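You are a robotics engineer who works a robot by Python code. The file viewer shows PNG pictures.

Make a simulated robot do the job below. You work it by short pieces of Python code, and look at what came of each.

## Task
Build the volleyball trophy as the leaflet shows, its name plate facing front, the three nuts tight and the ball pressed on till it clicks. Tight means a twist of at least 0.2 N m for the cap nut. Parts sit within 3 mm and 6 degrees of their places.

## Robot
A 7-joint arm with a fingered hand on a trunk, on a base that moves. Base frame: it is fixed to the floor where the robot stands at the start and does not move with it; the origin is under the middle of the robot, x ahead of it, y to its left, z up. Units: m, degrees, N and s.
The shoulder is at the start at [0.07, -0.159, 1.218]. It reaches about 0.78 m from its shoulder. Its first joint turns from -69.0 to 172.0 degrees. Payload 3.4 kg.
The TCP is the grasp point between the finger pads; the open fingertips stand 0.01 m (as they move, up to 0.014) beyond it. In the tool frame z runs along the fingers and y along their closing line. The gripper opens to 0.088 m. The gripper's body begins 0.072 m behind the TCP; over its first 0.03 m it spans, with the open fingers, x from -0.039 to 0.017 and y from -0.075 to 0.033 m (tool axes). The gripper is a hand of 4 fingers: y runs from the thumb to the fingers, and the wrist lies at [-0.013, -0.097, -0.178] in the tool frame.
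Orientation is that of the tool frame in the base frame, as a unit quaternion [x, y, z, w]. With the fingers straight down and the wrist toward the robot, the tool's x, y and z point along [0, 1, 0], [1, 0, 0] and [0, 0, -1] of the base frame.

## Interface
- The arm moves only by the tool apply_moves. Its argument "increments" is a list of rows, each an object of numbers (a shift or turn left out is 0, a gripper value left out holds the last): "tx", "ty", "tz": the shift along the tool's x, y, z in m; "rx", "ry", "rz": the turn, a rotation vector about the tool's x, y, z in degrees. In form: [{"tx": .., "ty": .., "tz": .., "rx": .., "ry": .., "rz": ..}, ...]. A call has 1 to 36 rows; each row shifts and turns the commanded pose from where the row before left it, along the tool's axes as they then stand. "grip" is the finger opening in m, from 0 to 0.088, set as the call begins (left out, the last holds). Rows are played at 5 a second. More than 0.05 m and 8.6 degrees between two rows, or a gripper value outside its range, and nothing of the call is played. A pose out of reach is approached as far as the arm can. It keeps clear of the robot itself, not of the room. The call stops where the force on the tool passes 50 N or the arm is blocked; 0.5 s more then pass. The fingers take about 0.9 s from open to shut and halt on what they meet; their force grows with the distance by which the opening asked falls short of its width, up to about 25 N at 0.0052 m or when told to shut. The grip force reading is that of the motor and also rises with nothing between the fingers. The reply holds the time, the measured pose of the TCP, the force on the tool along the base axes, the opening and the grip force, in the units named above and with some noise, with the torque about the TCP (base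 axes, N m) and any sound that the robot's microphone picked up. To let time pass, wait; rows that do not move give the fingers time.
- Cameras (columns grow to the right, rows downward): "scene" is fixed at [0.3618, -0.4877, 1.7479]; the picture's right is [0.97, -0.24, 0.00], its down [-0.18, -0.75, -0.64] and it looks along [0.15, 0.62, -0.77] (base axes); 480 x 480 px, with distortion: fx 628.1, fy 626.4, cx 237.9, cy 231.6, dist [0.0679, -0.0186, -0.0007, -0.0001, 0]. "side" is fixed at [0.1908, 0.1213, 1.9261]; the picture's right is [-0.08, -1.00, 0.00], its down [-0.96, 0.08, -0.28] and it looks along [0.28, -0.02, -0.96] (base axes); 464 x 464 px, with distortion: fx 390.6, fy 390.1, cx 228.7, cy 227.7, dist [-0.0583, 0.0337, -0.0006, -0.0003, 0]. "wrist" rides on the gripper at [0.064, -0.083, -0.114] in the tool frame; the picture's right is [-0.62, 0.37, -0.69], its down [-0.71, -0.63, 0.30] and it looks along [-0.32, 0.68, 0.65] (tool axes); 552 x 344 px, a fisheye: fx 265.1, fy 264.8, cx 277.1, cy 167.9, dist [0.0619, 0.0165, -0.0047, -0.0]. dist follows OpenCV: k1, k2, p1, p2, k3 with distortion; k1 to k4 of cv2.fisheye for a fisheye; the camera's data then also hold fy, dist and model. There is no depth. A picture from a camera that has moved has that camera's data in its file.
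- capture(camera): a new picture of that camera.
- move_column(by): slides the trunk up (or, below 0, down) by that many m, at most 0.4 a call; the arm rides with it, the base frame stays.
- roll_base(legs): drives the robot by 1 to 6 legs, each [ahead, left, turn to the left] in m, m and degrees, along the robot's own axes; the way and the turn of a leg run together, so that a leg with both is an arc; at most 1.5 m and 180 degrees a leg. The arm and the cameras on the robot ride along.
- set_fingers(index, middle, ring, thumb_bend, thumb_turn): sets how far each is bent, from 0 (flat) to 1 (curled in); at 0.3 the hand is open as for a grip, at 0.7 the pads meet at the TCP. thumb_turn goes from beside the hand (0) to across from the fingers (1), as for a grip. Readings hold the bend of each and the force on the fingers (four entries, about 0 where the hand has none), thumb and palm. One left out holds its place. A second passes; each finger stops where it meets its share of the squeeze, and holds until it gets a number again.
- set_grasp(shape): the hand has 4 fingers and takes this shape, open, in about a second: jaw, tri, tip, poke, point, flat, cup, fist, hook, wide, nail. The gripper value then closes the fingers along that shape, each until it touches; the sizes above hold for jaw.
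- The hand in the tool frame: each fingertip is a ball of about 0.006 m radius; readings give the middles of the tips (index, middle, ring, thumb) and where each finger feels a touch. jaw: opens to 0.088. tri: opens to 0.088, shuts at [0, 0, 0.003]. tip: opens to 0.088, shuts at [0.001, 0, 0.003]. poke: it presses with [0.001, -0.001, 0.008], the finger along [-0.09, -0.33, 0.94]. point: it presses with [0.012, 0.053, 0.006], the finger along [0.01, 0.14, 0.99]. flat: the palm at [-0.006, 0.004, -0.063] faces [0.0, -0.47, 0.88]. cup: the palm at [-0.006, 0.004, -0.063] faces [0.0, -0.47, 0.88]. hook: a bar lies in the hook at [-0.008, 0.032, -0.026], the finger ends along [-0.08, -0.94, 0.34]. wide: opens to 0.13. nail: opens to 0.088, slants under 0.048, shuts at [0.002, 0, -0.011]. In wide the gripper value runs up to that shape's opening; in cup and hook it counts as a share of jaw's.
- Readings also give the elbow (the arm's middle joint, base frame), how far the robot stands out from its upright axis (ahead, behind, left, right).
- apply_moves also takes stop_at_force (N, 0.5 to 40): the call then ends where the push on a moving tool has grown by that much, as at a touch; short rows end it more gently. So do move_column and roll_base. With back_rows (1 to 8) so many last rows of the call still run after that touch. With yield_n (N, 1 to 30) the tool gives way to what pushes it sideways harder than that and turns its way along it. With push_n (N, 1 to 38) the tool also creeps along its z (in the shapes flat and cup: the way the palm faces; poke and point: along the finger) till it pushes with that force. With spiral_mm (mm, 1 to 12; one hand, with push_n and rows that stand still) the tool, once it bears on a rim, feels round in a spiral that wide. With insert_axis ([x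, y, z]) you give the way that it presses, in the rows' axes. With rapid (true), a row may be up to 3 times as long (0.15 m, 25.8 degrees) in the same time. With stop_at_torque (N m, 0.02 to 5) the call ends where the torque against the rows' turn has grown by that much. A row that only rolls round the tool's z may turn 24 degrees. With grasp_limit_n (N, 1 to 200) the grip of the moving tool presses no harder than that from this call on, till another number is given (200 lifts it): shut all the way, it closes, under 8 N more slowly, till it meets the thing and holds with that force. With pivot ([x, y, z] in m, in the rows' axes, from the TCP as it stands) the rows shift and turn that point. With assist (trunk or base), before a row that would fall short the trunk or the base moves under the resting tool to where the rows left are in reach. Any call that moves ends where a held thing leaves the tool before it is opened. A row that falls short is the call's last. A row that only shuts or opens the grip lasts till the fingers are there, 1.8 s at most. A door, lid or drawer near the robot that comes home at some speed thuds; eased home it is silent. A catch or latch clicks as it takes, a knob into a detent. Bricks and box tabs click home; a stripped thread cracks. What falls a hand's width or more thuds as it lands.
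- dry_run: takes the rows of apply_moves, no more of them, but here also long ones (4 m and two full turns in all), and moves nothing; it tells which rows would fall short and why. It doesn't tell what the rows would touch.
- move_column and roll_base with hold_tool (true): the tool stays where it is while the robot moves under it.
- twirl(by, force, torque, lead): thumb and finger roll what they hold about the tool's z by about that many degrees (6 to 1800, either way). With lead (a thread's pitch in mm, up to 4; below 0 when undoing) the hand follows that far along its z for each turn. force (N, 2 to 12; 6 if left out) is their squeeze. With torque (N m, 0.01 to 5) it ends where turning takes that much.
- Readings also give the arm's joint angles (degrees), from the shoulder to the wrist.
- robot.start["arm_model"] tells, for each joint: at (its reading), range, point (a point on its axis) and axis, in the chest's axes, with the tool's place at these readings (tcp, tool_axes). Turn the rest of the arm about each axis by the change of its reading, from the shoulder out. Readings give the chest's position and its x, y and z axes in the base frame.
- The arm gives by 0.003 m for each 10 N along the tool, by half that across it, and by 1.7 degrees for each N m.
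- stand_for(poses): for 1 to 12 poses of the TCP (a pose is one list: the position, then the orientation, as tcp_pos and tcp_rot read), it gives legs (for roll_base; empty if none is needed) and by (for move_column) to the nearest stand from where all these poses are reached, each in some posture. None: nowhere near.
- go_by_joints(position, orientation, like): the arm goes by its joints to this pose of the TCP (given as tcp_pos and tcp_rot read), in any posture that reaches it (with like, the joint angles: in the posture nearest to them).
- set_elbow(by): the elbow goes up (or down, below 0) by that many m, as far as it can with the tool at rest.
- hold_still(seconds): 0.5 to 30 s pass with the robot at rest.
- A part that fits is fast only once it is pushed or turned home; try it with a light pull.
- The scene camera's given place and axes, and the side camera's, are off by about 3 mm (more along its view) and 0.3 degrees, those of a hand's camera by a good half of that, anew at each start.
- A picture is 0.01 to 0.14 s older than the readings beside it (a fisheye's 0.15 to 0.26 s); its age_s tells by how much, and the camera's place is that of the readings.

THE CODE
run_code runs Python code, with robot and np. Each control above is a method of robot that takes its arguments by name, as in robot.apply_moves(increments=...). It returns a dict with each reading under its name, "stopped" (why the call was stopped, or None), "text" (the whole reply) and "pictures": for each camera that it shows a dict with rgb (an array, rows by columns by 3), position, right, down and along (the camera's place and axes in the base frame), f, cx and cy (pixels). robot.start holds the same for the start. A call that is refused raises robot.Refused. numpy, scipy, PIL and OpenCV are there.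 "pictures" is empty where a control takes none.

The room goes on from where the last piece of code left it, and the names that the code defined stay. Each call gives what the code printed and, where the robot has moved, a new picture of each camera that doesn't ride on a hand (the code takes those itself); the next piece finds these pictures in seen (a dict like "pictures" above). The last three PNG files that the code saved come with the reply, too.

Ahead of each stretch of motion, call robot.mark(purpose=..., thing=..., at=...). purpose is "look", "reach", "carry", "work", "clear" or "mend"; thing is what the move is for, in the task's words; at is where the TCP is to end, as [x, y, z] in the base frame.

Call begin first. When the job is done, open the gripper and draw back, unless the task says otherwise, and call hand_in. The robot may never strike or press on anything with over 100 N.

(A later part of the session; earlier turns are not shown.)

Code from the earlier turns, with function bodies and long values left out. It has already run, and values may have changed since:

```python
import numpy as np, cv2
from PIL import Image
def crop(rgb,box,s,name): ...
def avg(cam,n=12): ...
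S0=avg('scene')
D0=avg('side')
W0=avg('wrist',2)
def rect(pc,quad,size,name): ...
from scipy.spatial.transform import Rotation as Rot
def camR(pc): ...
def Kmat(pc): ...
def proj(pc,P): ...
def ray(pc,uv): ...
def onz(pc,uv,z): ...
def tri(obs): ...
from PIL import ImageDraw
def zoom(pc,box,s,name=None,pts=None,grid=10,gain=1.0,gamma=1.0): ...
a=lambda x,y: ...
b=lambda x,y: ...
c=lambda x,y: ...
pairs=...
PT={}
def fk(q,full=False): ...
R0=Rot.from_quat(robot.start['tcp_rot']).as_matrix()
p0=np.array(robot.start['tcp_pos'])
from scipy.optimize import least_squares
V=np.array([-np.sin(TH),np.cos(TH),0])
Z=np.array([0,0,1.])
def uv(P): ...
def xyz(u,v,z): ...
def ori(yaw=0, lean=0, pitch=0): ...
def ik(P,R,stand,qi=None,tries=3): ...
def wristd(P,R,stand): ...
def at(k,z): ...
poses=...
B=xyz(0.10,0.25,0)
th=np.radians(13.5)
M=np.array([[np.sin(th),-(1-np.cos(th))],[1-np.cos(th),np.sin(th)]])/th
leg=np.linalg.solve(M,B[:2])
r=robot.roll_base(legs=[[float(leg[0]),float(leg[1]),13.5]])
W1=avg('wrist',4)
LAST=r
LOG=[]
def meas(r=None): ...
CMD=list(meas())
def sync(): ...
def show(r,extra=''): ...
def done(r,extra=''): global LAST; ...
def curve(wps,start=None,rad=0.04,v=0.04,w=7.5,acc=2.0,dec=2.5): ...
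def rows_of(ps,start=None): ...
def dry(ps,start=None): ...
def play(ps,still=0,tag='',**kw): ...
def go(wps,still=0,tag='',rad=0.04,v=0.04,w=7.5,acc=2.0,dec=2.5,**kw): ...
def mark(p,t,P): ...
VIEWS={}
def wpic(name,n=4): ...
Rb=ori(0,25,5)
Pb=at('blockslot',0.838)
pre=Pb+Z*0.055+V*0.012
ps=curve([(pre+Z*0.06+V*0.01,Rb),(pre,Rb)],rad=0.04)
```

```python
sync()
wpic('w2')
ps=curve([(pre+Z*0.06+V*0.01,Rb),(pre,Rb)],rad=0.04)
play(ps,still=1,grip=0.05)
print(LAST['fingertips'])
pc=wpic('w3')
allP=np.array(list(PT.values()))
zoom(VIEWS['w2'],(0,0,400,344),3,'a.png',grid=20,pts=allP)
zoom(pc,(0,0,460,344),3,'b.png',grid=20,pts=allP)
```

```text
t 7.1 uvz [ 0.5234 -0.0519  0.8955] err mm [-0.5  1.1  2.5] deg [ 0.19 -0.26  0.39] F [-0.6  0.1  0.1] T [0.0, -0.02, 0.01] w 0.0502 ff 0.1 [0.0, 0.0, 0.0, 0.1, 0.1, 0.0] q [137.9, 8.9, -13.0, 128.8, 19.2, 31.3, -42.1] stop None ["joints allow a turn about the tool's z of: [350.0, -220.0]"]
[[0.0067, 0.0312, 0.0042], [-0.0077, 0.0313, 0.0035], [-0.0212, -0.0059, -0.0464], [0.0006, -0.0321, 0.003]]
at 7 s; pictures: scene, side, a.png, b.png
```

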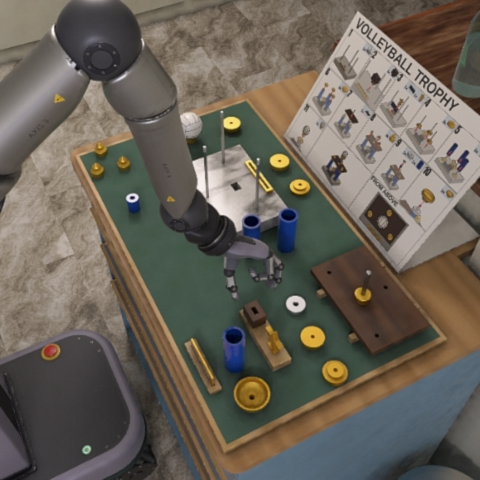

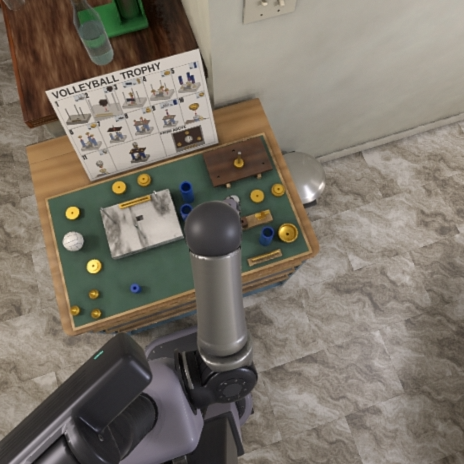

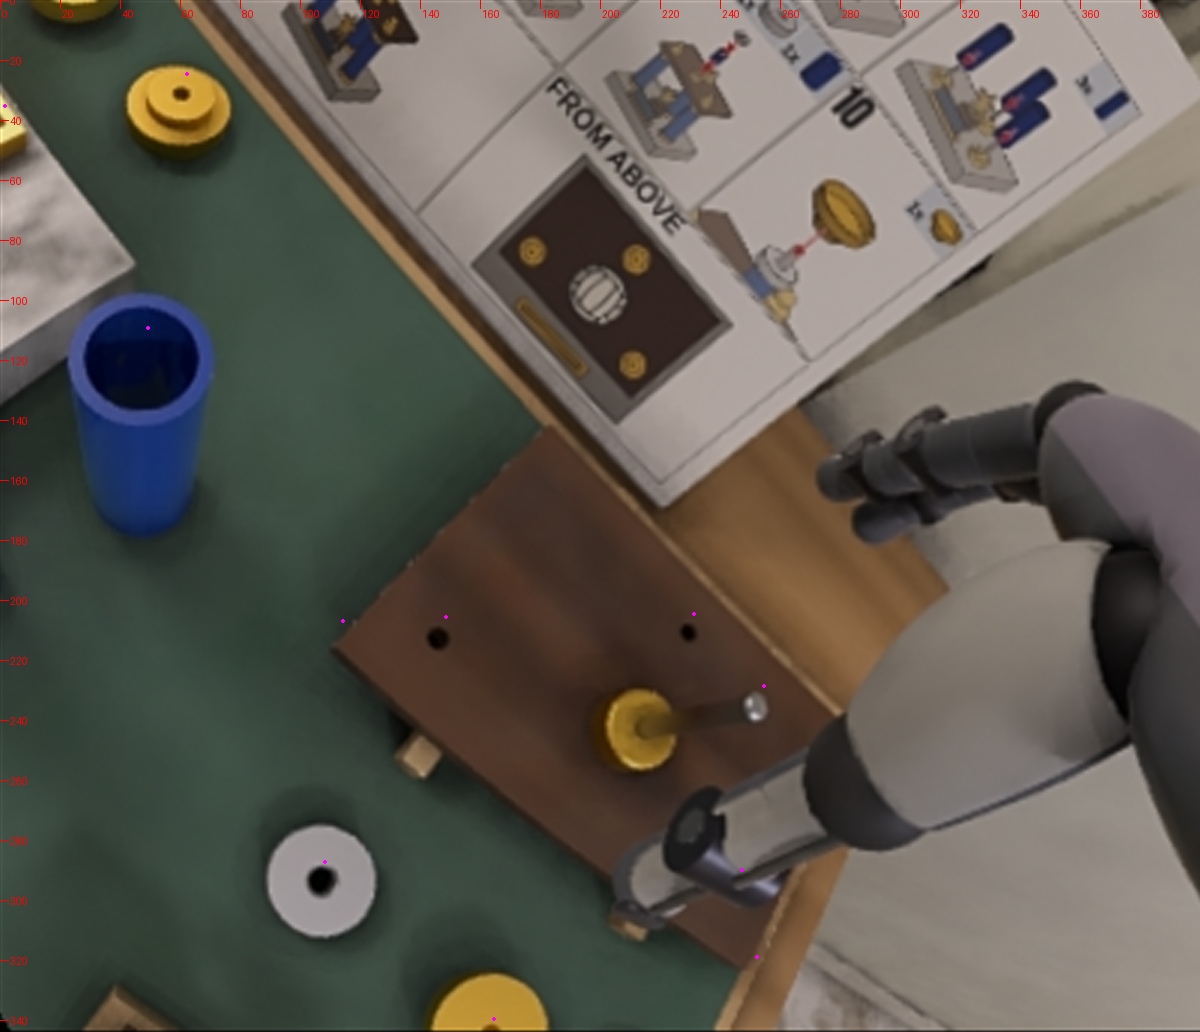

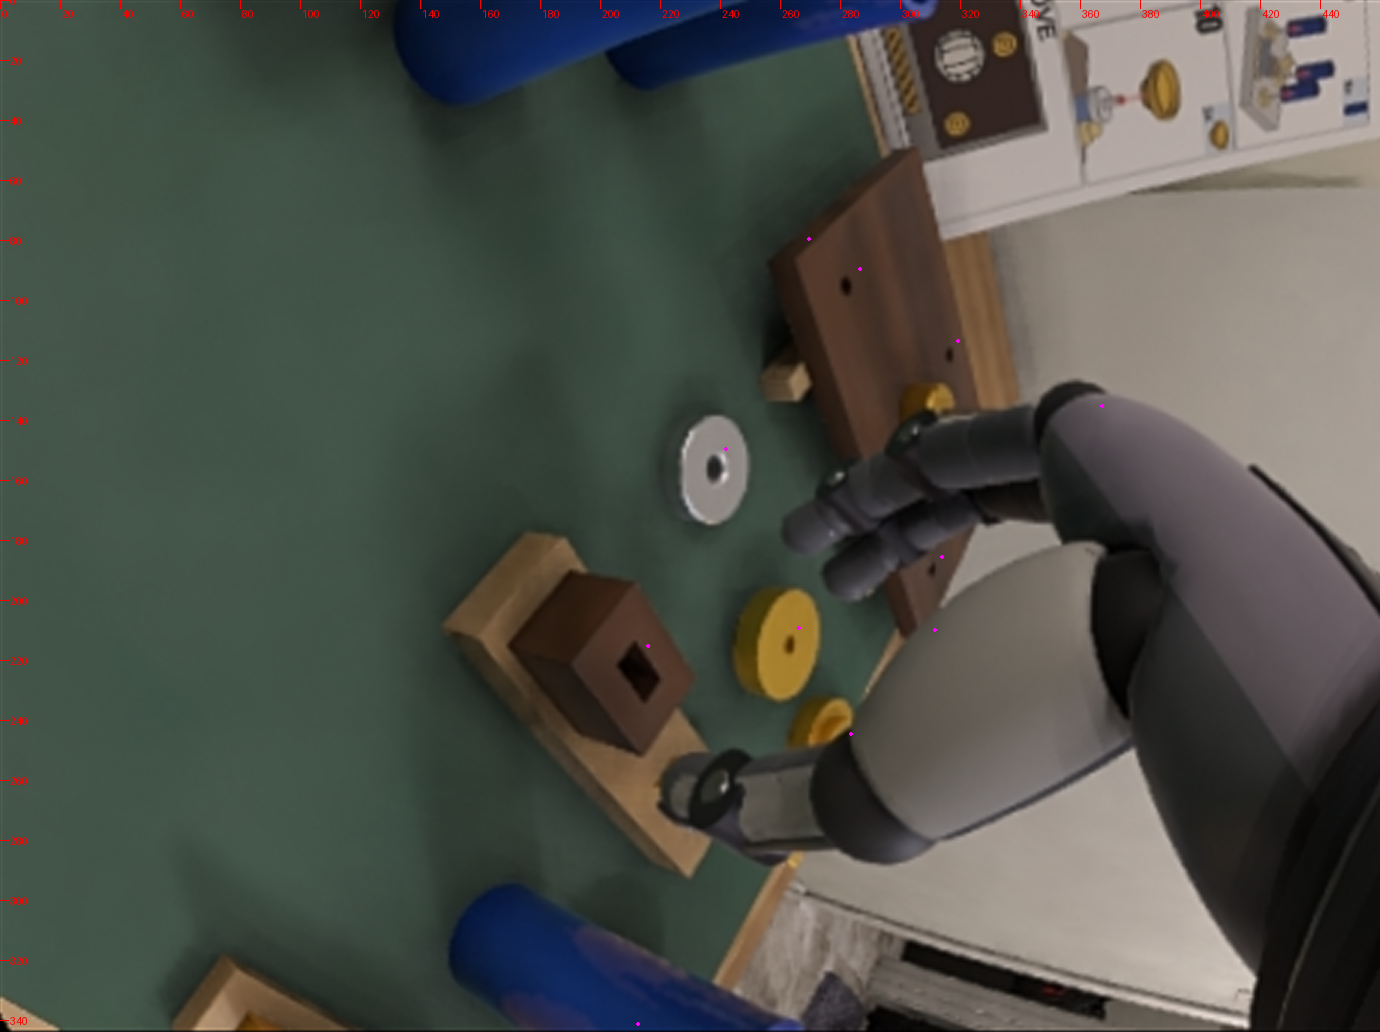

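```python
from scipy import ndimage as ndi
def gray(pc): return pc['rgbf'].mean(2)
def holec(pc,p,r=4,bright=False):
    g=gray(pc); p=np.array(p,float)
    for it in range(4):
        xs=np.arange(-r,r+.01,.25); X,Y=np.meshgrid(xs,xs); m=X**2+Y**2<=r*r
        G=ndi.map_coordinates(g,[p[1]+Y,p[0]+X],order=3,mode='nearest')
        if bright: G=-G
        ring=(X**2+Y**2>(r*.8)**2)&m; bg=np.median(G[ring]); mn=G[m].min()
        w=np.clip((bg-G)/(bg-mn+1e-6)-0.25,0,0.5)*m
        p=p+np.array([(w*X).sum(),(w*Y).sum()])/w.sum()
    return p
VIEWS['S0']=S0; VIEWS['D0']=D0
OBS={}  # (view,name)->(uv,sigma)
def ob(view,name,p,r=None,sig=0.4,**k):
    p=np.array(p,float)
    if r: p=holec(VIEWS[view],p,r,**k)
    OBS[(view,name)]=(p,sig)
holes=['capA','capB','capC','colA','colB','colC','spacer','washer','h1','h2','h3','blockslot','socket']
for k,(s,d) in pairs.items():
    if k in holes:
        rr={'blockslot':6,'socket':7,'washer':5}.get(k,3.5)
        ob('S0',k,s,rr,0.2); ob('D0',k,d,rr*0.75,0.2)
    elif k in('tubeA','tubeB','tubeC','stud','rodL','rodR','cuphole','baseNL','baseNR','baseFL','slotL','slotR','deckNL','deckNR','ball'):
        ob('S0',k,s,sig=0.5); ob('D0',k,d,sig=0.5)
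f=lambda x,y:(x/2.6,y/2.6)
for k,p,rr in [('capB',f(60,42),4),('colB',f(145,144),4.5),('h1',f(347,568),6),('h2',f(545,563),5),('washer',f(259,750),8),('capC',f(386,870),6)]: ob('w1',k,p,rr,0.3)
ob('w1','stud',f(578,624),sig=0.7); ob('w1','tubeB',f(120,372),sig=0.8); ob('w1','deckNL',f(268,577),sig=1)
f=lambda x,y:(x/3,y/3)
for k,p,rr in [('colB',f(181,94),5),('h1',f(438,638),7),('h2',f(688,632),5),('washer',f(321,881),9)]: ob('w2',k,p,rr,0.3)
ob('w2','stud',f(755,706),sig=0.7); ob('w2','tubeB',f(141,358),sig=0.8); ob('w2','deckNL',f(331,646),sig=1)
for k,p,rr in [('h1',f(846,286),5),('h2',f(949,355),4),('washer',f(715,468),7),('capC',f(790,645),5),('h3',f(932,570),3.5)]: ob('w3',k,p,rr,0.35)
ob('w3','blockslot',f(639,671),sig=0.5); ob('w3','deckNL',f(795,255),sig=1.2)
ob('w0','colC',(61.5/2,114/2),5,0.3); ob('w0','h3',(141/2,19/2),4,0.3)
CAL={'S':np.zeros(6),'D':np.zeros(6),'W':np.zeros(6)}
def corr(pc,c,kind):
    R=camR(pc); out=dict(pc)
    out['position']=pc['position']+R.T@c[:3]
    Rn=Rot.from_rotvec(c[3:]).as_matrix().T@R
    out['right'],out['down'],out['along']=Rn; return out
def kind(pc): return 'W' if pc['model']=='fisheye' else ('S' if pc['f']>600 else 'D')
PER={}
def C(v):
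    pc=VIEWS[v] if isinstance(v,str) else v
    c=CAL[kind(pc)]+(PER.get(v,0) if isinstance(v,str) else 0)
    return corr(pc,c,kind(pc))
TOOLOBS=[]  # (view, point in tool frame, uv, sigma)
def bundle(verbose=True,sp=0.0007,sr=0.08):
    names=sorted({n for v,n in OBS}); wv=sorted({v for v,n in OBS if kind(VIEWS[v])=='W'})
    x0=np.r_[CAL['S'],CAL['D'],CAL['W'],np.concatenate([PER.get(v,np.zeros(6)) for v in wv]),np.concatenate([PT[n] for n in names])]
    byv={}
    for (v,n),(p,s) in OBS.items(): byv.setdefault(v,[]).append((names.index(n),p,s))
    byv={v:(np.array([a[0] for a in l]),np.array([a[1] for a in l]),np.array([a[2] for a in l])) for v,l in byv.items()}
    sS=np.r_[.003,.003,.006,[np.radians(.3)]*3]; sW=sS*0.6; sP=np.r_[[sp]*3,[np.radians(sr)]*3]
    def fun(x,det=False):
        cal={'S':x[:6],'D':x[6:12],'W':x[12:18]}; per={v:x[18+6*i:24+6*i] for i,v in enumerate(wv)}
        P=x[18+6*len(wv):].reshape(-1,3); res=[cal['S']/sS,cal['D']/sS,cal['W']/sW]+[per[v]/sP for v in wv]; D={}
        for v,(idx,p,s) in byv.items():
            pc=VIEWS[v]; e=proj(corr(pc,cal[kind(pc)]+per.get(v,0),0),P[idx])-p; res.append((e/s[:,None]).ravel()); D[v]={names[i]:np.round(ee,1).tolist() for i,ee in zip(idx,e)}
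        for j,(v,pt,p,s) in enumerate(TOOLOBS):
            pc=VIEWS[v]; Pw=toolworld(pc,pt)
            e=proj(corr(pc,cal[kind(pc)],0),Pw)[0]-p; res.append(e/s); D['tool%d'%j]=np.round(e,1)
        return (D,cal,per,P) if det else np.concatenate(res)
    o=least_squares(fun,x0,x_scale=0.001,loss='soft_l1',f_scale=2)
    D,cal,per,P=fun(o.x,True); CAL.update({k:v.copy() for k,v in cal.items()}); PER.update({k:v.copy() for k,v in per.items()})
    cov=np.linalg.inv(o.jac.T@o.jac); sd=np.sqrt(np.diag(cov))[18+6*len(wv):].reshape(-1,3)
    for n,p in zip(names,P): PT[n]=p.copy()
    if verbose:
        print('cost',o.cost,len(o.fun)-len(x0))
        for k,v in CAL.items(): print(k,np.round(v[:3]*1000,1),np.round(np.degrees(v[3:]),2))
        for k in wv: print(k,np.round(PER[k][:3]*1000,1),np.round(np.degrees(PER[k][3:]),2))
        for v in D: print(v,{k:e for k,e in D[v].items() if np.hypot(*e)>0.6} if isinstance(D[v],dict) else D[v])
        for n,p,s in zip(names,P,sd): print(n,np.round(uv(p),4),np.round(s*1000,1))
# camera in tool frame (as given)
def camtool(pc):
    P,R=meas(pc['reading']); return R.T@(pc['position']-P), camR(pc)@R
for v in ('w0','w1','w2','w3'): print(v,np.round(camtool(VIEWS[v])[0],4),np.round(camtool(VIEWS[v])[1],4).tolist(),VIEWS[v]['age_s'])
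bundle()
```

```text
w0 [ 0.0641 -0.0812 -0.115 ] [[-0.6176, 0.3708, -0.6936], [-0.7169, -0.6281, 0.3026], [-0.3234, 0.6841, 0.6537]] 0.22
w1 [ 0.0637 -0.0834 -0.1132] [[-0.6196, 0.3695, -0.6926], [-0.715, -0.6297, 0.3037], [-0.3239, 0.6833, 0.6543]] 0.208
w2 [ 0.0633 -0.0828 -0.1145] [[-0.6203, 0.3665, -0.6934], [-0.7138, -0.6303, 0.3054], [-0.3251, 0.6844, 0.6526]] 0.212
w3 [ 0.0647 -0.0828 -0.1103] [[-0.6201, 0.3688, -0.6924], [-0.7137, -0.6316, 0.3028], [-0.3256, 0.682, 0.6549]] 0.234
cost 17.063390286613732 78
S [-2. -0.  0.] [-0.18 -0.03  0.01]
D [ 0.8 -0.9  2.3] [-0.26  0.13 -0.01]
W [ 1.1 -0.6 -1.7] [0.1  0.15 0.03]
w0 [ 0.2 -0.   0.1] [-0.01  0.02  0.01]
w1 [0.1 1.3 1.1] [-0.07  0.05 -0.01]
w2 [-0.1 -0.8 -0.9] [ 0.07 -0.05 -0.  ]
w3 [-0.1 -0.3 -0.2] [0.03 0.02 0.  ]
S0 {}
D0 {}
w1 {'deckNL': [0.1, -0.9]}
w2 {'deckNL': [1.1, -0.4]}
w3 {'deckNL': [-0.1, 1.0]}
w0 {}
ball [0.615  0.4071 0.8485] [2.7 3.4 4. ]
baseFL [0.689  0.3141 0.8394] [2.8 3.2 3.8]
baseNL [0.5353 0.3121 0.8407] [2.5 3.  3.8]
baseNR [0.5342 0.1022 0.8427] [2.5 2.3 3.4]
blockslot [ 0.5193 -0.0674  0.8479] [2.3 1.5 1.8]
capA [0.7115 0.3992 0.8237] [2.7 2.8 3.2]
capB [0.7473 0.2459 0.8238] [2.6 2.3 2.7]
capC [ 0.5886 -0.1437  0.8241] [2.4 1.6 1.8]
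colA [0.5341 0.3747 0.8241] [2.4 2.6 3.2]
colB [0.7505 0.1678 0.8234] [2.6 2.1 2.5]
colC [ 0.5893 -0.2121  0.8236] [2.5 1.6 2. ]
cuphole [ 0.4492 -0.1893  0.8178] [2.4 1.9 3.3]
deckNL [ 0.6549 -0.0274  0.8333] [2.5 1.7 2.2]
deckNR [ 0.6552 -0.2181  0.8348] [2.8 2.  3.3]
h1 [ 0.6799 -0.0502  0.8334] [2.5 1.6 1.9]
h2 [ 0.75   -0.1221  0.8334] [2.6 1.7 1.9]
h3 [ 0.6799 -0.1945  0.834 ] [2.5 1.6 1.9]
rodL [0.6326 0.2797 0.9731] [2.5 2.8 3.2]
rodR [0.6328 0.1365 0.9735] [2.4 2.3 2.9]
slotL [0.6771 0.249  0.8478] [2.7 2.9 3.7]
slotR [0.6763 0.1672 0.8475] [2.7 2.7 3.5]
socket [0.6256 0.2099 0.8391] [2.4 2.1 2.6]
spacer [0.432  0.2739 0.8403] [2.3 2.1 2.9]
stud [ 0.6999 -0.1219  0.9104] [2.5 1.6 2. ]
tubeA [0.5863 0.0715 0.8975] [2.4 2.2 3.1]
tubeB [0.6523 0.0547 0.8965] [2.4 2.  2.9]
tubeC [ 0.4539 -0.1208  0.8978] [2.3 1.8 2.9]
washer [ 0.599  -0.0717  0.8166] [2.4 1.6 1.9]
at 7 s; pictures: none, as the robot has not moved
```

```python
import time
for i in range(5):
    r_=robot.capture(camera='wrist'); pc=r_['pictures']['wrist']; print(r_['taken'],pc['position'],pc['along'],pc['age_s'])
    time.sleep(0.1)
print(r_['text'])
print(VIEWS['w3']['position'],VIEWS['w3']['along'])
print(CMD[0]+CMD[1]@np.array([0.064,-0.083,-0.114]))
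for i in range(3):
    d=robot.dry_run(increments=[dict(tx=0.0)]); print(d)
print(np.round(np.array(LAST['fingertips'])@CMD[1].T+CMD[0],4))
```

```text
[0.4241 0.1588 0.9743] [ 0.749  -0.4269 -0.5067] 0.234
 [0.4241 0.1588 0.9743] [ 0.749  -0.4269 -0.5067] 0.234
 [0.4241 0.1588 0.9743] [ 0.749  -0.4269 -0.5067] 0.234
 [0.4241 0.1588 0.9743] [ 0.749  -0.4269 -0.5067] 0.234
 [0.4241 0.1588 0.9743] [ 0.749  -0.4269 -0.5067] 0.234
taken
[0.4241 0.1588 0.9743] [ 0.749  -0.4269 -0.5067]
[0.42569065 0.15978578 0.97543452]
{'stopped': None, 'text': 'every row is in reach\nfingertips at the last pose, as now bent (base frame): [[0.55, 0.082, 0.884], [0.553, 0.07, 0.891], [0.519, 0.071, 0.944], [0.49, 0.063, 0.893]]', 'every row is in reach': '', 'fingertips at the last pose, as now bent (base frame)': [[0.55, 0.082, 0.884], [0.553, 0.07, 0.891], [0.519, 0.071, 0.944], [0.49, 0.063, 0.893]], 'pictures': {}}
{'stopped': None, 'text': 'every row is in reach\nfingertips at the last pose, as now bent (base frame): [[0.55, 0.082, 0.884], [0.553, 0.07, 0.891], [0.519, 0.071, 0.944], [0.49, 0.063, 0.893]]', 'every row is in reach': '', 'fingertips at the last pose, as now bent (base frame)': [[0.55, 0.082, 0.884], [0.553, 0.07, 0.891], [0.519, 0.071, 0.944], [0.49, 0.063, 0.893]], 'pictures': {}}
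{'stopped': None, 'text': 'every row is in reach\nfingertips at the last pose, as now bent (base frame): [[0.55, 0.082, 0.884], [0.553, 0.07, 0.891], [0.519, 0.071, 0.944], [0.49, 0.063, 0.893]]', 'every row is in reach': '', 'fingertips at the last pose, as now bent (base frame)': [[0.55, 0.082, 0.884], [0.553, 0.07, 0.891], [0.519, 0.071, 0.944], [0.49, 0.063, 0.893]], 'pictures': {}}
[[0.551  0.081  0.8839]
 [0.5542 0.0686 0.8906]
 [0.52   0.0708 0.9443]
 [0.4904 0.0636 0.8926]]
at 7 s; pictures: scene, side
```

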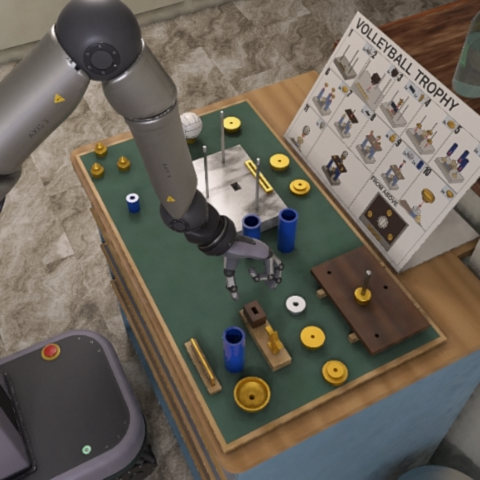

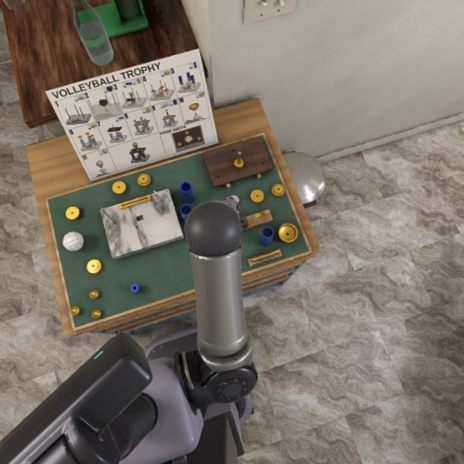

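```python
for v in ('w0','w1','w2','w3'):
    pc=VIEWS[v]; print(v,pc['position'],pc['right'],pc['along'],pc['reading']['chest position'],pc['reading']['robot x, y, heading'])
CT=np.array([0.064,-0.083,-0.114]); 
RC=Rot.from_matrix([camtool(VIEWS[v])[1] for v in ('w0','w1','w2','w3')]).mean().as_matrix(); print(RC)
def tcp_of(pc):
    R=camR(pc).T@RC; return pc['position']-R@CT,R
def toolworld(pc,pt):
    P,R=tcp_of(pc) if kind(pc)=='W' else pc['tcp']
    return np.array(pt)@R.T+P
S3=avg('scene'); S3['tcp']=tcp_of(VIEWS['w3']); VIEWS['S3']=S3
ft=np.array(LAST['fingertips'])
def sphere_outline(pc,Cn,rad,n=24):
    d=Cn-pc['position']; d/=np.linalg.norm(d); a=np.cross(d,[0,0,1]); a/=np.linalg.norm(a); b=np.cross(d,a)
    t=np.linspace(0,2*np.pi,n,endpoint=False); return Cn+rad*(np.outer(np.cos(t),a)+np.outer(np.sin(t),b))
pc=C('w3'); pts=np.vstack([sphere_outline(pc,p,0.006) for p in toolworld(VIEWS['w3'],ft)])
zoom(pc,(150,150,320,300),7,'a.png',pts=pts,gamma=0.7)
pc=C('S3'); pts=np.vstack([sphere_outline(pc,p,0.006,10) for p in toolworld(S3,ft)])
zoom(pc,(180,200,300,330),9,'b.png',pts=pts,gamma=0.7)
print(uv(S3['tcp'][0]),uv(CMD[0]))
```

```text
w0 [ 0.4903 -0.2747  1.1359] [ 0.3699 -0.6201  0.6918] [ 0.6837 -0.3225 -0.6547] [0.0011, -0.0008, 1.2181] [-0.0012, 0.0, -0.3]
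w1 [0.5797 0.1178 1.1356] [ 0.5055 -0.5165  0.6911] [ 0.7392 -0.1539 -0.6557] [0.0402, 0.2679, 1.2176] [0.0396, 0.2691, 13.5]
w2 [0.58  0.116 1.087] [ 0.5028 -0.518   0.692 ] [ 0.7405 -0.1548 -0.654 ] [0.0398, 0.2666, 1.1666] [0.0397, 0.2692, 13.5]
w3 [0.4241 0.1588 0.9743] [ 0.4804 -0.1768  0.859 ] [ 0.749  -0.4269 -0.5067] [0.0406, 0.2674, 1.1678] [0.0397, 0.2692, 13.5]
[[-0.61940972  0.3689211  -0.69298544]
 [-0.71485774 -0.62991856  0.30361328]
 [-0.32451505  0.68344702  0.65390378]]
[ 0.52303695 -0.05303112  0.89179331] [ 0.52397844 -0.05306066  0.893     ]
at 7 s; pictures: a.png, b.png
```

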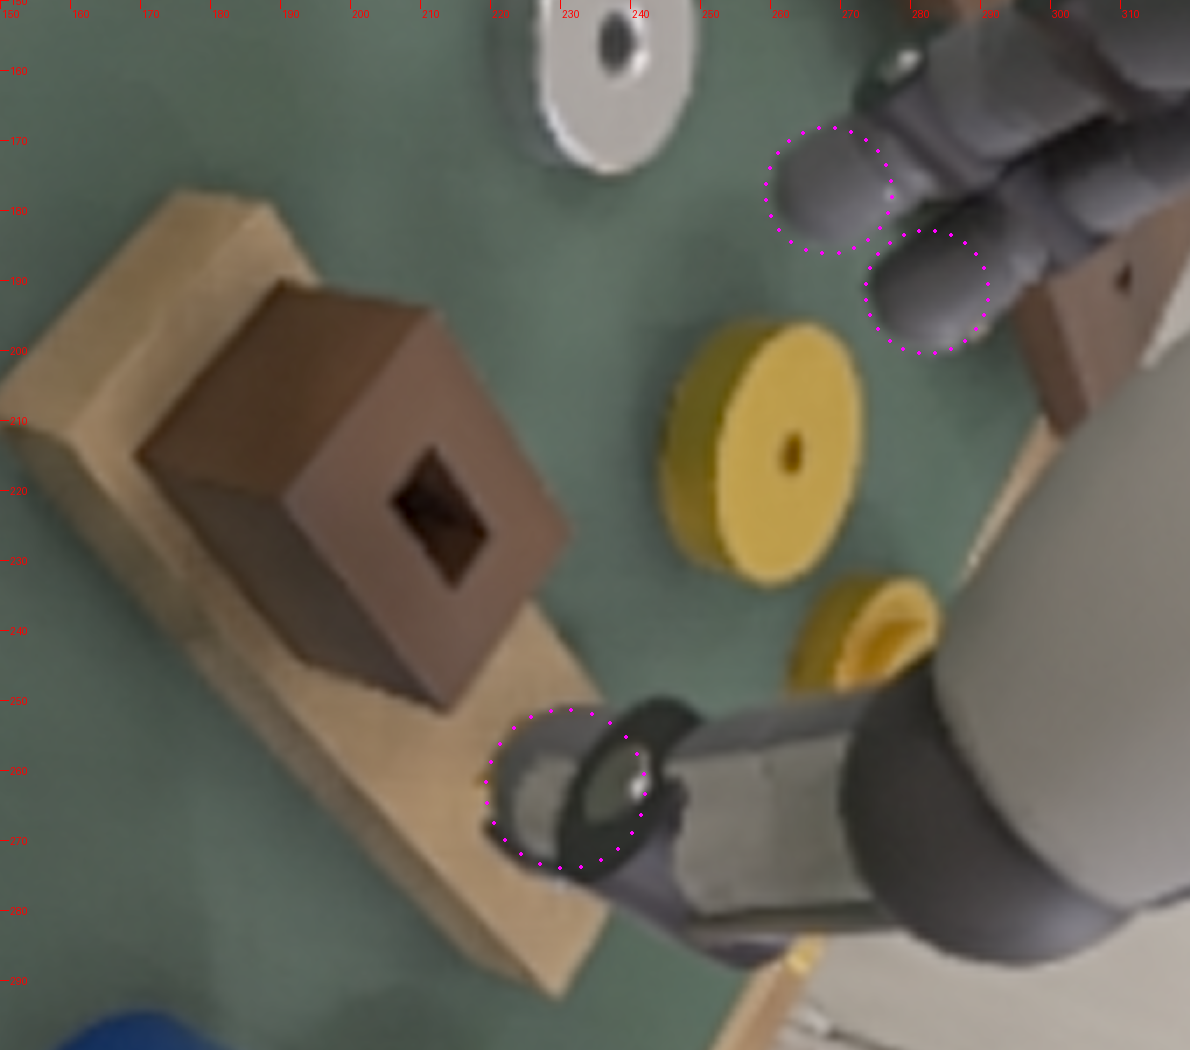

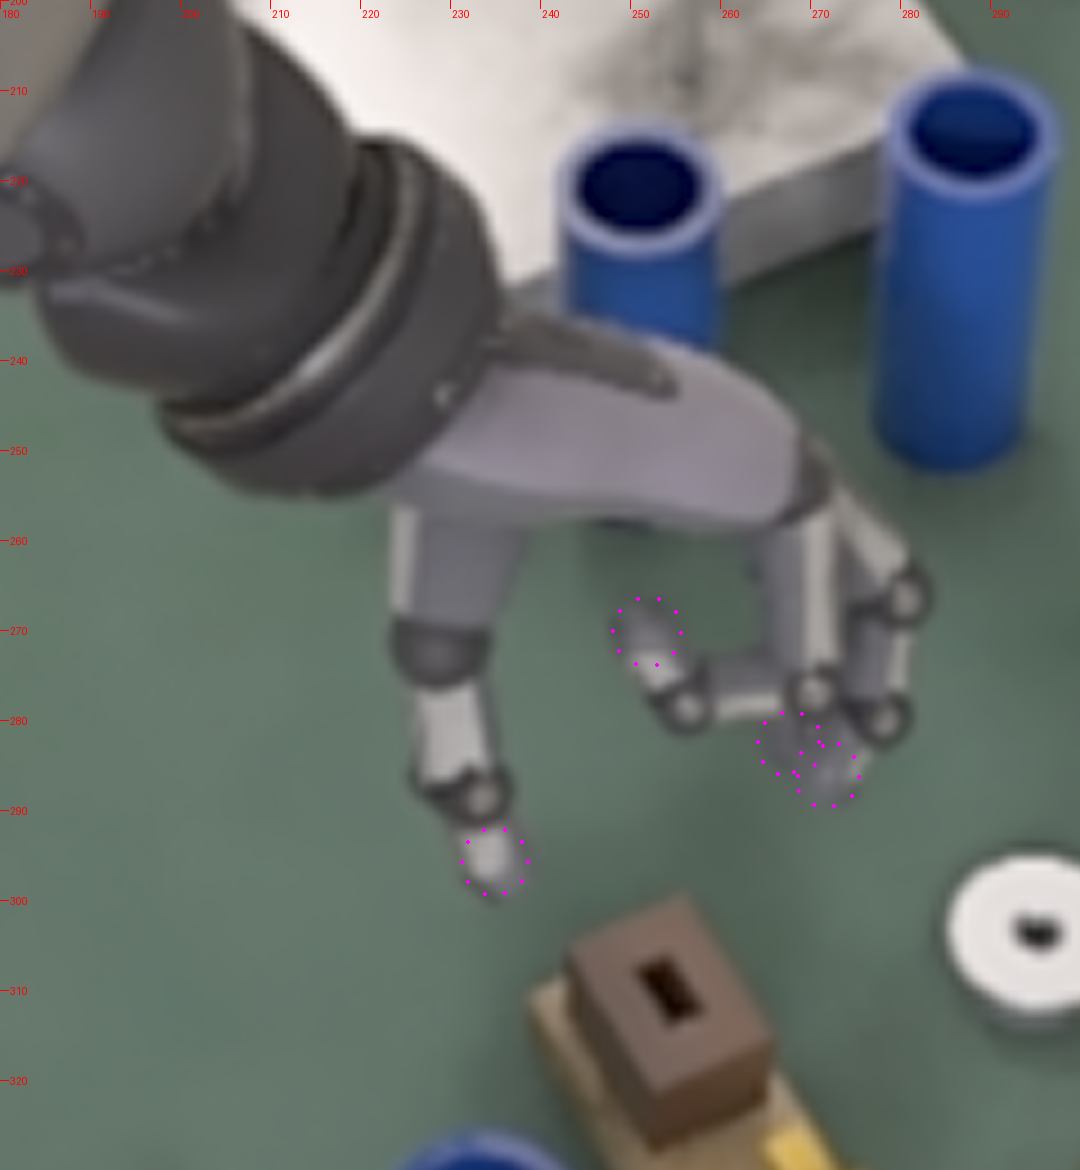

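```python
f=lambda x,y:np.array((150+x/7,150+y/7))
TOOLOBS[:]=[('w3',ft[0],f(831,186),0.6),('w3',ft[1],f(927,288),0.6),('w3',ft[3],f(566,791),0.8)]
g=lambda x,y:np.array((180+x/9,200+y/9))
TOOLOBS+=[('S3',ft[3],g(495,868),0.8),('S3',ft[2],g(647,632),0.8),('S3',ft[1],g(826,774),0.8)]
s10=lambda x,y:(175+x/10,290+y/10)
for n,pw,psn in [('bNL',(286,497),(680,152)),('bFL',(433,310),(812,93)),('bFR',(572,531),(912,255)),('bNR',(446,714),(785,312)),('bNRb',(302,660),(776,383)),
                 ('sNL',(389,504),(756,176)),('sFL',(435,447),(797,160)),('sFR',(488,533),(832,225)),('sNR',(454,590),(793,241))]:
    ob('w3',n,f(*pw),sig=0.5); ob('S0',n,s10(*psn),sig=0.4)
    PT[n]=tri([(C('w3'),f(*pw)),(C('S0'),s10(*psn))])[0]
bundle(sp=0.001,sr=0.1)
for p in [(135,456),(281,281),(302,660)]: print(uv(onz(C('w3'),f(*p),0.8235)))
zoom(S0,(222,172,252,200),30,'a.png',grid=2)
zoom(D0,(112,188,156,226),22,'b.png',grid=2)
```

```text
cost 17.25017257357942 99
S [-2.1 -0.3  0.1] [-0.19 -0.02  0.02]
D [ 0.8 -1.   2.7] [-0.25  0.12  0.  ]
W [ 1.1 -0.6 -1.1] [0.09 0.09 0.05]
w0 [ 0.2  0.  -0. ] [-0.01  0.01  0.01]
w1 [0.1 1.3 1.2] [-0.06  0.04  0.01]
w2 [-0.  -1.  -1.1] [ 0.07 -0.05 -0.02]
w3 [-0.  -0.7 -0.3] [0.04 0.02 0.  ]
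S0 {}
D0 {}
w1 {'deckNL': [0.1, -0.9]}
w2 {'deckNL': [1.1, -0.3]}
w3 {'deckNL': [-0.1, 1.0]}
w0 {}
tool0 [-0.2  0.2]
tool1 [0.3 0.1]
tool2 [-0.1 -0.4]
tool3 [-0.  -0.6]
tool4 [-0.   0.1]
tool5 [0.  0.1]
bFL [ 0.5324 -0.0499  0.8476] [0.8 0.8 1.1]
bFR [ 0.5325 -0.0854  0.8473] [0.8 0.8 1.1]
bNL [ 0.5075 -0.0499  0.8475] [0.8 0.8 1.1]
bNR [ 0.5075 -0.0855  0.8469] [0.8 0.8 1.1]
bNRb [ 0.5073 -0.0852  0.8247] [0.8 0.8 1.2]
ball [0.6153 0.4072 0.8485] [1.6 3.1 3.5]
baseFL [0.6893 0.3143 0.8393] [1.7 2.8 3.3]
baseNL [0.5355 0.3123 0.8406] [1.4 2.6 3.3]
baseNR [0.5345 0.1024 0.8426] [1.2 1.9 2.9]
blockslot [ 0.5196 -0.0671  0.8477] [0.7 0.7 1. ]
capA [0.7118 0.3994 0.8235] [1.4 2.4 2.5]
capB [0.7476 0.2461 0.8236] [1.2 1.7 1.9]
capC [ 0.5889 -0.1434  0.8238] [0.8 0.7 1.1]
colA [0.5343 0.3749 0.8241] [1.2 2.2 2.4]
colB [0.7508 0.168  0.8233] [1.2 1.5 1.8]
colC [ 0.5895 -0.2118  0.8232] [0.9 0.9 1.5]
cuphole [ 0.4494 -0.189   0.8174] [1.1 1.3 2.9]
deckNL [ 0.6552 -0.0272  0.8332] [1.1 0.9 1.6]
deckNR [ 0.6555 -0.2179  0.8344] [1.5 1.4 3. ]
h1 [ 0.6801 -0.05    0.8332] [0.9 0.7 1.1]
h2 [ 0.7503 -0.1219  0.833 ] [1.  0.8 1.1]
h3 [ 0.6802 -0.1943  0.8336] [1.  0.8 1.1]
rodL [0.6328 0.2798 0.9731] [1.4 2.4 2.6]
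rodR [0.6331 0.1366 0.9734] [1.3 1.9 2.4]
sFL [ 0.5237 -0.0608  0.848 ] [0.8 0.8 1.1]
sFR [ 0.5233 -0.0744  0.8476] [0.8 0.8 1.1]
sNL [ 0.5159 -0.0604  0.848 ] [0.8 0.8 1.1]
sNR [ 0.5159 -0.0745  0.8482] [0.8 0.8 1.1]
slotL [0.6774 0.2492 0.8477] [1.6 2.5 3.2]
slotR [0.6766 0.1674 0.8474] [1.5 2.2 3. ]
socket [0.6258 0.2101 0.839 ] [1.  1.5 1.8]
spacer [0.4322 0.2741 0.8402] [1.1 1.7 2.1]
stud [ 0.7001 -0.1217  0.9101] [1.1 0.8 1.3]
tubeA [0.5865 0.0718 0.8974] [1.2 1.8 2.6]
tubeB [0.6526 0.0548 0.8964] [1.  1.4 2.5]
tubeC [ 0.4541 -0.1206  0.8976] [1.  1.3 2.5]
washer [ 0.5993 -0.0715  0.8164] [0.8 0.7 1.1]
[ 0.5076108  -0.05090725  0.8235    ]
[ 0.5329961  -0.05074099  0.8235    ]
[ 0.50772784 -0.08627273  0.8235    ]
at 7 s; pictures: a.png, b.png
```

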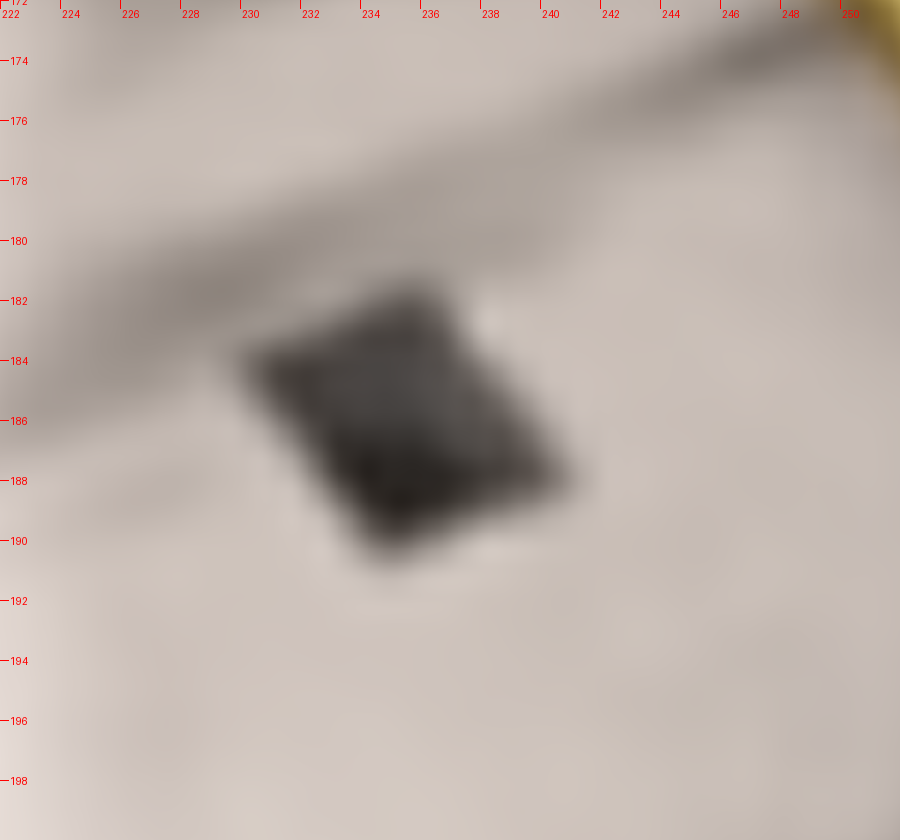

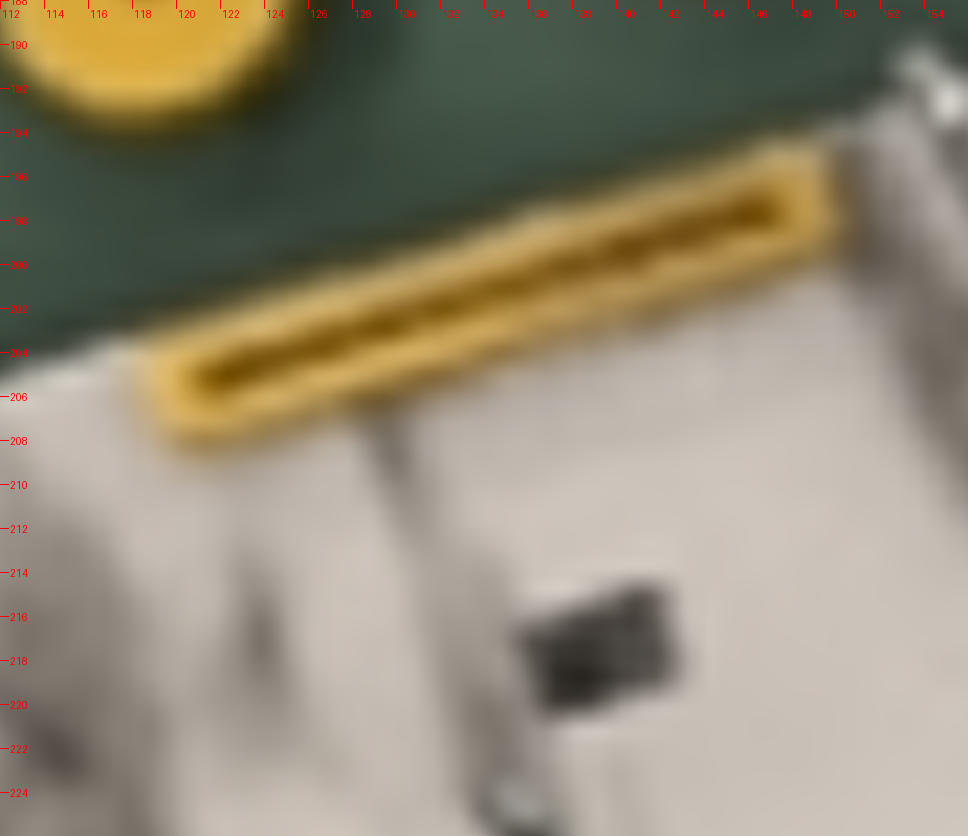

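```python
def cmd_read():
    ftp=np.array(LAST['fingertips']); A=[];Bw=[]
    for t in [(0,0,0),(0.2003,0,-0.0507),(0,-0.2006,-0.1002),(0.0004,0.0007,-0.2505),(-0.2002,0.1003,0)]:
        d=robot.dry_run(increments=[dict(tx=t[0],ty=t[1],tz=t[2])])
        k=[k for k in d if k.startswith('fingertips')]
        if not k: continue
        A.append(ftp+np.array(t)); Bw.append(np.array(d[k[0]]))
    A=np.vstack(A);Bw=np.vstack(Bw); ca,cb=A.mean(0),Bw.mean(0)
    R=Rot.align_vectors(Bw-cb,A-ca)[0].as_matrix(); P=cb-R@ca
    return P,R,np.abs(A@R.T+P-Bw).max(),len(A)
def csync(verbose=True):
    P,R,e,n=cmd_read()
    if verbose: print('csync',np.round(uv(P-CMD[0])*1000,1),np.round(np.degrees(uv(Rot.from_matrix(R@CMD[1].T).as_rotvec())),2),round(e,4),n)
    if e<0.0015: CMD[:]=[P,R]
csync()
Pg=xyz(0.520,-0.066,0.842)
mark('reach','dark block',Pg)
go([(Pg,Rb)],v=0.025)
csync()
done(robot.apply_moves(increments=[dict(tx=0.0)],grip=0.0,grasp_limit_n=15))
print(LAST['fingertips'],LAST['text'])
pc=wpic('w4'); zoom(pc,(150,100,400,344),4,'a.png',grid=20,gamma=0.7)
```

```text
csync [-0.4  0.6  0.2] [-0.03 -0.05  0.13] 0.0011 20
 t 8.5 uvz [ 0.519  -0.0657  0.8437] err mm [-1.   0.3  1.7] deg [ 0.22 -0.09 -0.32] F [0.3 0.2 1.2] T [0.01, 0.02, 0.02] w 0.0502 ff 0.0 [0.1, 0.0, 0.0, 0.1, 0.0, 0.0] q [127.2, 14.7, -11.6, 123.7, 15.7, 37.5, -41.1] stop None ["joints allow a turn about the tool's z of: [340.0, -220.0]"]
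csync [-0.  -0.1  0.2] [-0.04 -0.04  0.01] 0.001 20
 t 10.5 uvz [ 0.5194 -0.0661  0.8436] err mm [-0.5  0.   1.4] deg [ 0.26 -0.03 -0.24] F [1.5 0.2 0.1] T [-0.04, 0.0, 0.03] w 0.0196 ff 14.8 [8.2, 7.2, 0.0, 0.1, 14.3, 0.0] q [127.2, 14.7, -11.6, 123.7, 15.6, 37.6, -41.1] stop None ['mean force: [0.48, 0.04, -0.03]', 'touch: [[0.0065, 0.012, 0.0046], [-0.0084, 0.0117, 0.003], -, [0.001, -0.0134, 0.0025]]', "joints allow a turn about the tool's z of: [340.0, -220.0]"]
[[0.0065, 0.0169, 0.004], [-0.0081, 0.0151, 0.0035], [-0.0199, -0.0062, -0.0513], [0.0005, -0.0186, 0.0021]] time: 10.5
tcp_pos: [0.5205, 0.057, 0.8436]
tcp_rot: [0.613, 0.759, -0.166, 0.142]
contact_force: [1.4, 0.5, 0.1]
mean force: [0.48, 0.04, -0.03]
ft_torque: [-0.04, 0.0, 0.03]
gripper_width: 0.0196
finger_force: 14.8
shape: tri
bend: [0.61, 0.62, 0.98, 0.6, 1.0]
finger forces: [8.2, 7.2, 0.0, 0.1, 14.3, 0.0]
fingertips: [[0.0065, 0.0169, 0.004], [-0.0081, 0.0151, 0.0035], [-0.0199, -0.0062, -0.0513], [0.0005, -0.0186, 0.0021]]
touch: [[0.0065, 0.012, 0.0046], [-0.0084, 0.0117, 0.003], -, [0.001, -0.0134, 0.0025]]
joint angles: [127.2, 14.7, -11.6, 123.7, 15.6, 37.6, -41.1]
elbow: [0.388, 0.1096, 1.3077]
joints allow a turn about the tool's z of: [340.0, -220.0]
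trunk travel left (down, up): [-0.79, 0.05]
robot x, y, heading: [0.0397, 0.2692, 13.5]
stands out: [0.469, 0.252, 0.257, 0.34]
chest position: [0.041, 0.2673, 1.1682]
chest axes: [[0.9719, 0.2355, -0.0008], [-0.2355, 0.9719, 0.0012], [0.0011, -0.001, 1.0]]
at 10 s; pictures: scene, side, a.png
```

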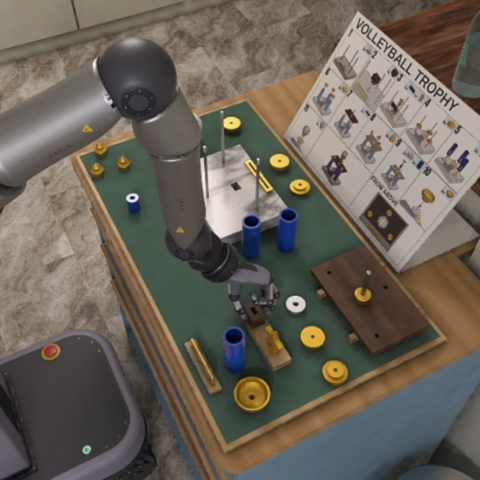

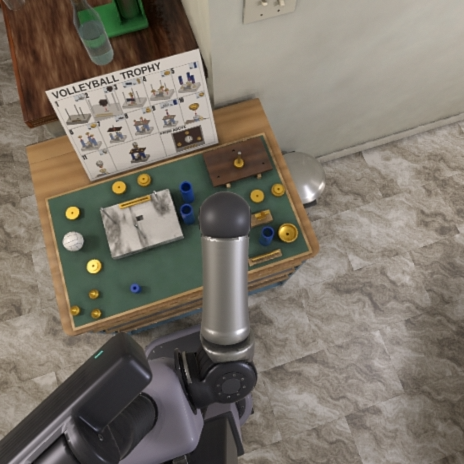

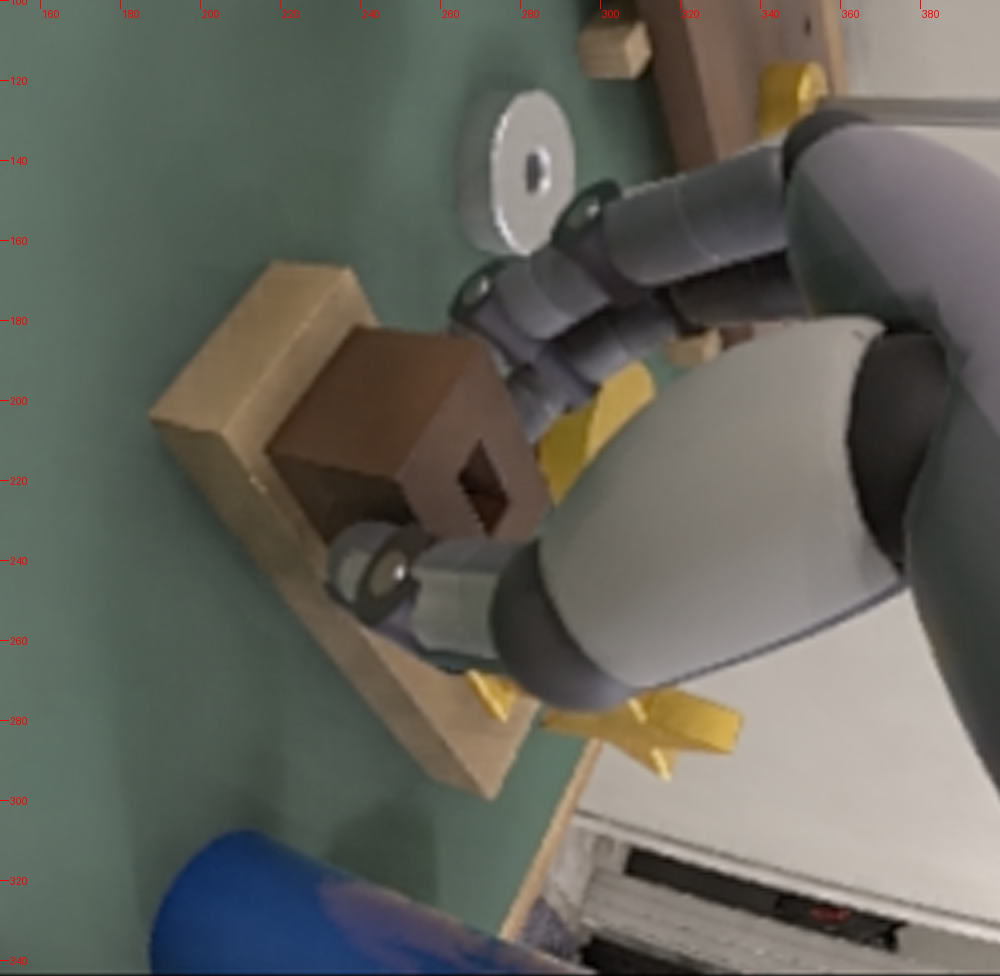

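```python
AX=np.array([0,0.6018,0.7987]); J7=np.array([-0.0125,-0.0638,-0.1339])
def hand_pts(ft,n=14):
    # returns spheres (centre,radius,label) in tool frame
    S=[]
    def cap(a,b,r1,r2,l):
        a=np.array(a,float);b=np.array(b,float);m=max(2,int(np.linalg.norm(b-a)/0.004))
        for t in np.linspace(0,1,m): S.append((a+(b-a)*t,r1+(r2-r1)*t,l))
    e1=np.array([1.,0,0]); e2=np.cross(AX,e1)
    for s in np.arange(-0.02,0.0301,0.005):
        for t in np.linspace(0,2*np.pi,28,endpoint=False): S.append((J7+AX*s+0.030*(np.cos(t)*e1+np.sin(t)*e2),0.004,'ring'))
    cap(J7-AX*0.03,J7-AX*0.055,0.036,0.042,'wrist')
    for x in (-0.028,-0.018,-0.008,0.004): cap([x*0.8-0.002,-0.04,-0.102],[x,0.018,-0.07],0.014,0.011,'palm')
    for i,x in enumerate((0.007,-0.009,-0.026)):
        k=np.array([x,0.022,-0.064]); tip=np.array(ft[i])
        if tip[2]>-0.015:
            pip=np.array([x,0.032+0.35*max(tip[1],0),-0.03]); dip=tip+[0,0.010-0.14*tip[1],-0.010]
        else:
            pip=np.array([x,0.026,-0.026]); dip=np.array([x,0.002,-0.027])
        cap(k,pip,0.009,0.008,'f%d'%i);cap(pip,dip,0.008,0.007,'f%d'%i);cap(dip,tip,0.007,0.006,'f%d'%i)
    tip=np.array(ft[3]); m=np.array([0.002,-0.024+0.35*tip[1],-0.036])
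    cap([0.002,-0.024,-0.078],m,0.015,0.011,'thumb');cap(m,tip,0.009,0.0065,'thumb')
    S.append((np.array([0.068,-0.091,-0.122]),0.019,'cam')); cap([0.018,-0.058,-0.122],[0.066,-0.088,-0.124],0.008,0.008,'strut')
    return np.array([s[0] for s in S]),np.array([s[1] for s in S]),[s[2] for s in S]
def overlay(pc,P,R,ft,box,s,name):
    im=zoom(pc,box,s,gamma=0.7); d=ImageDraw.Draw(im); Cn,rr,lb=hand_pts(ft); Wd=Cn@R.T+P
    mask=np.zeros((im.height,im.width),np.uint8)
    for w_,r_,(u_,v_) in zip(Wd,rr,proj(pc,Wd)):
        rp=r_*pc['f']/((w_-pc['position'])@pc['along'])*s; cv2.circle(mask,(int((u_-box[0])*s),int((v_-box[1])*s)),int(rp),255,-1)
    a=np.array(im); a[cv2.Canny(mask,50,100)>0]=(255,0,255); Image.fromarray(a).save(name)
overlay(C('S3'),*S3['tcp'],ft,(160,185,300,320),8,'a.png')
overlay(C('D0'),p0,R0,robot.start['fingertips'],(380,125,464,205),12,'b.png')
CYL={}  # name:(xy,r,z0,z1)
PT['rodN']=xyz(0.5603,0.2081,0.9732)
def setcyl():
    for k in 'LRN': CYL['rod'+k]=(PT['rod'+k],0.003,0.84,0.974)
    for k in 'ABC': CYL['tube'+k]=(PT['tube'+k],0.017,0.81,0.897)
    CYL['ball']=(PT['ball'],0.028,0.81,0.877); CYL['stud']=(PT['stud'],0.004,0.83,0.911); CYL['spacer']=(PT['spacer'],0.012,0.81,0.841)
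setcyl()
def clear(ps,ft,skip=(),lim=0.03):
    Cn,rr,lb=hand_pts(ft); out={}
    for P,R in ps:
        Wd=Cn@R.T+P
        for k,(c_,r_,z0,z1) in CYL.items():
            if k in skip: continue
            dr=np.maximum(np.hypot(Wd[:,0]-c_[0],Wd[:,1]-c_[1])-r_,0); dz=np.maximum(np.maximum(Wd[:,2]-z1,z0-Wd[:,2]),0)
            d=np.hypot(dr,dz)-rr; i=d.argmin()
            if d[i]<out.get(k,(lim,))[0]: out[k]=(d[i],lb[i])
    return {k:(round(v[0]*1000,1),v[1]) for k,v in out.items()}
ftb=LAST['fingertips']
Pi=PT['socket'].copy(); Pi[2]=0.84; Pi=Pi+xyz(0,0.0017,0.019)
for l,p_ in ((25,5),(25,0),(28,8),(20,10)): print(l,p_,clear([(Pi,ori(0,l,p_))],ftb))
print(uv(onz(C('S0'),holec(S0,a(805,310),2.5,True),0.9732)),uv(onz(C('S0'),a(823,612),0.84)))
```

```text
25 5 {'rodL': (np.float64(15.3), 'palm'), 'rodN': (np.float64(13.0), 'ring')}
25 0 {'rodL': (np.float64(17.2), 'palm'), 'rodN': (np.float64(6.7), 'ring')}
28 8 {'rodL': (np.float64(8.2), 'ring'), 'rodN': (np.float64(22.1), 'ring')}
20 10 {'rodL': (np.float64(15.2), 'ring'), 'rodN': (np.float64(12.9), 'ring')}
[0.56278396 0.20817046 0.9732    ] [0.56306049 0.2079389  0.84      ]
at 10 s; pictures: a.png, b.png
```

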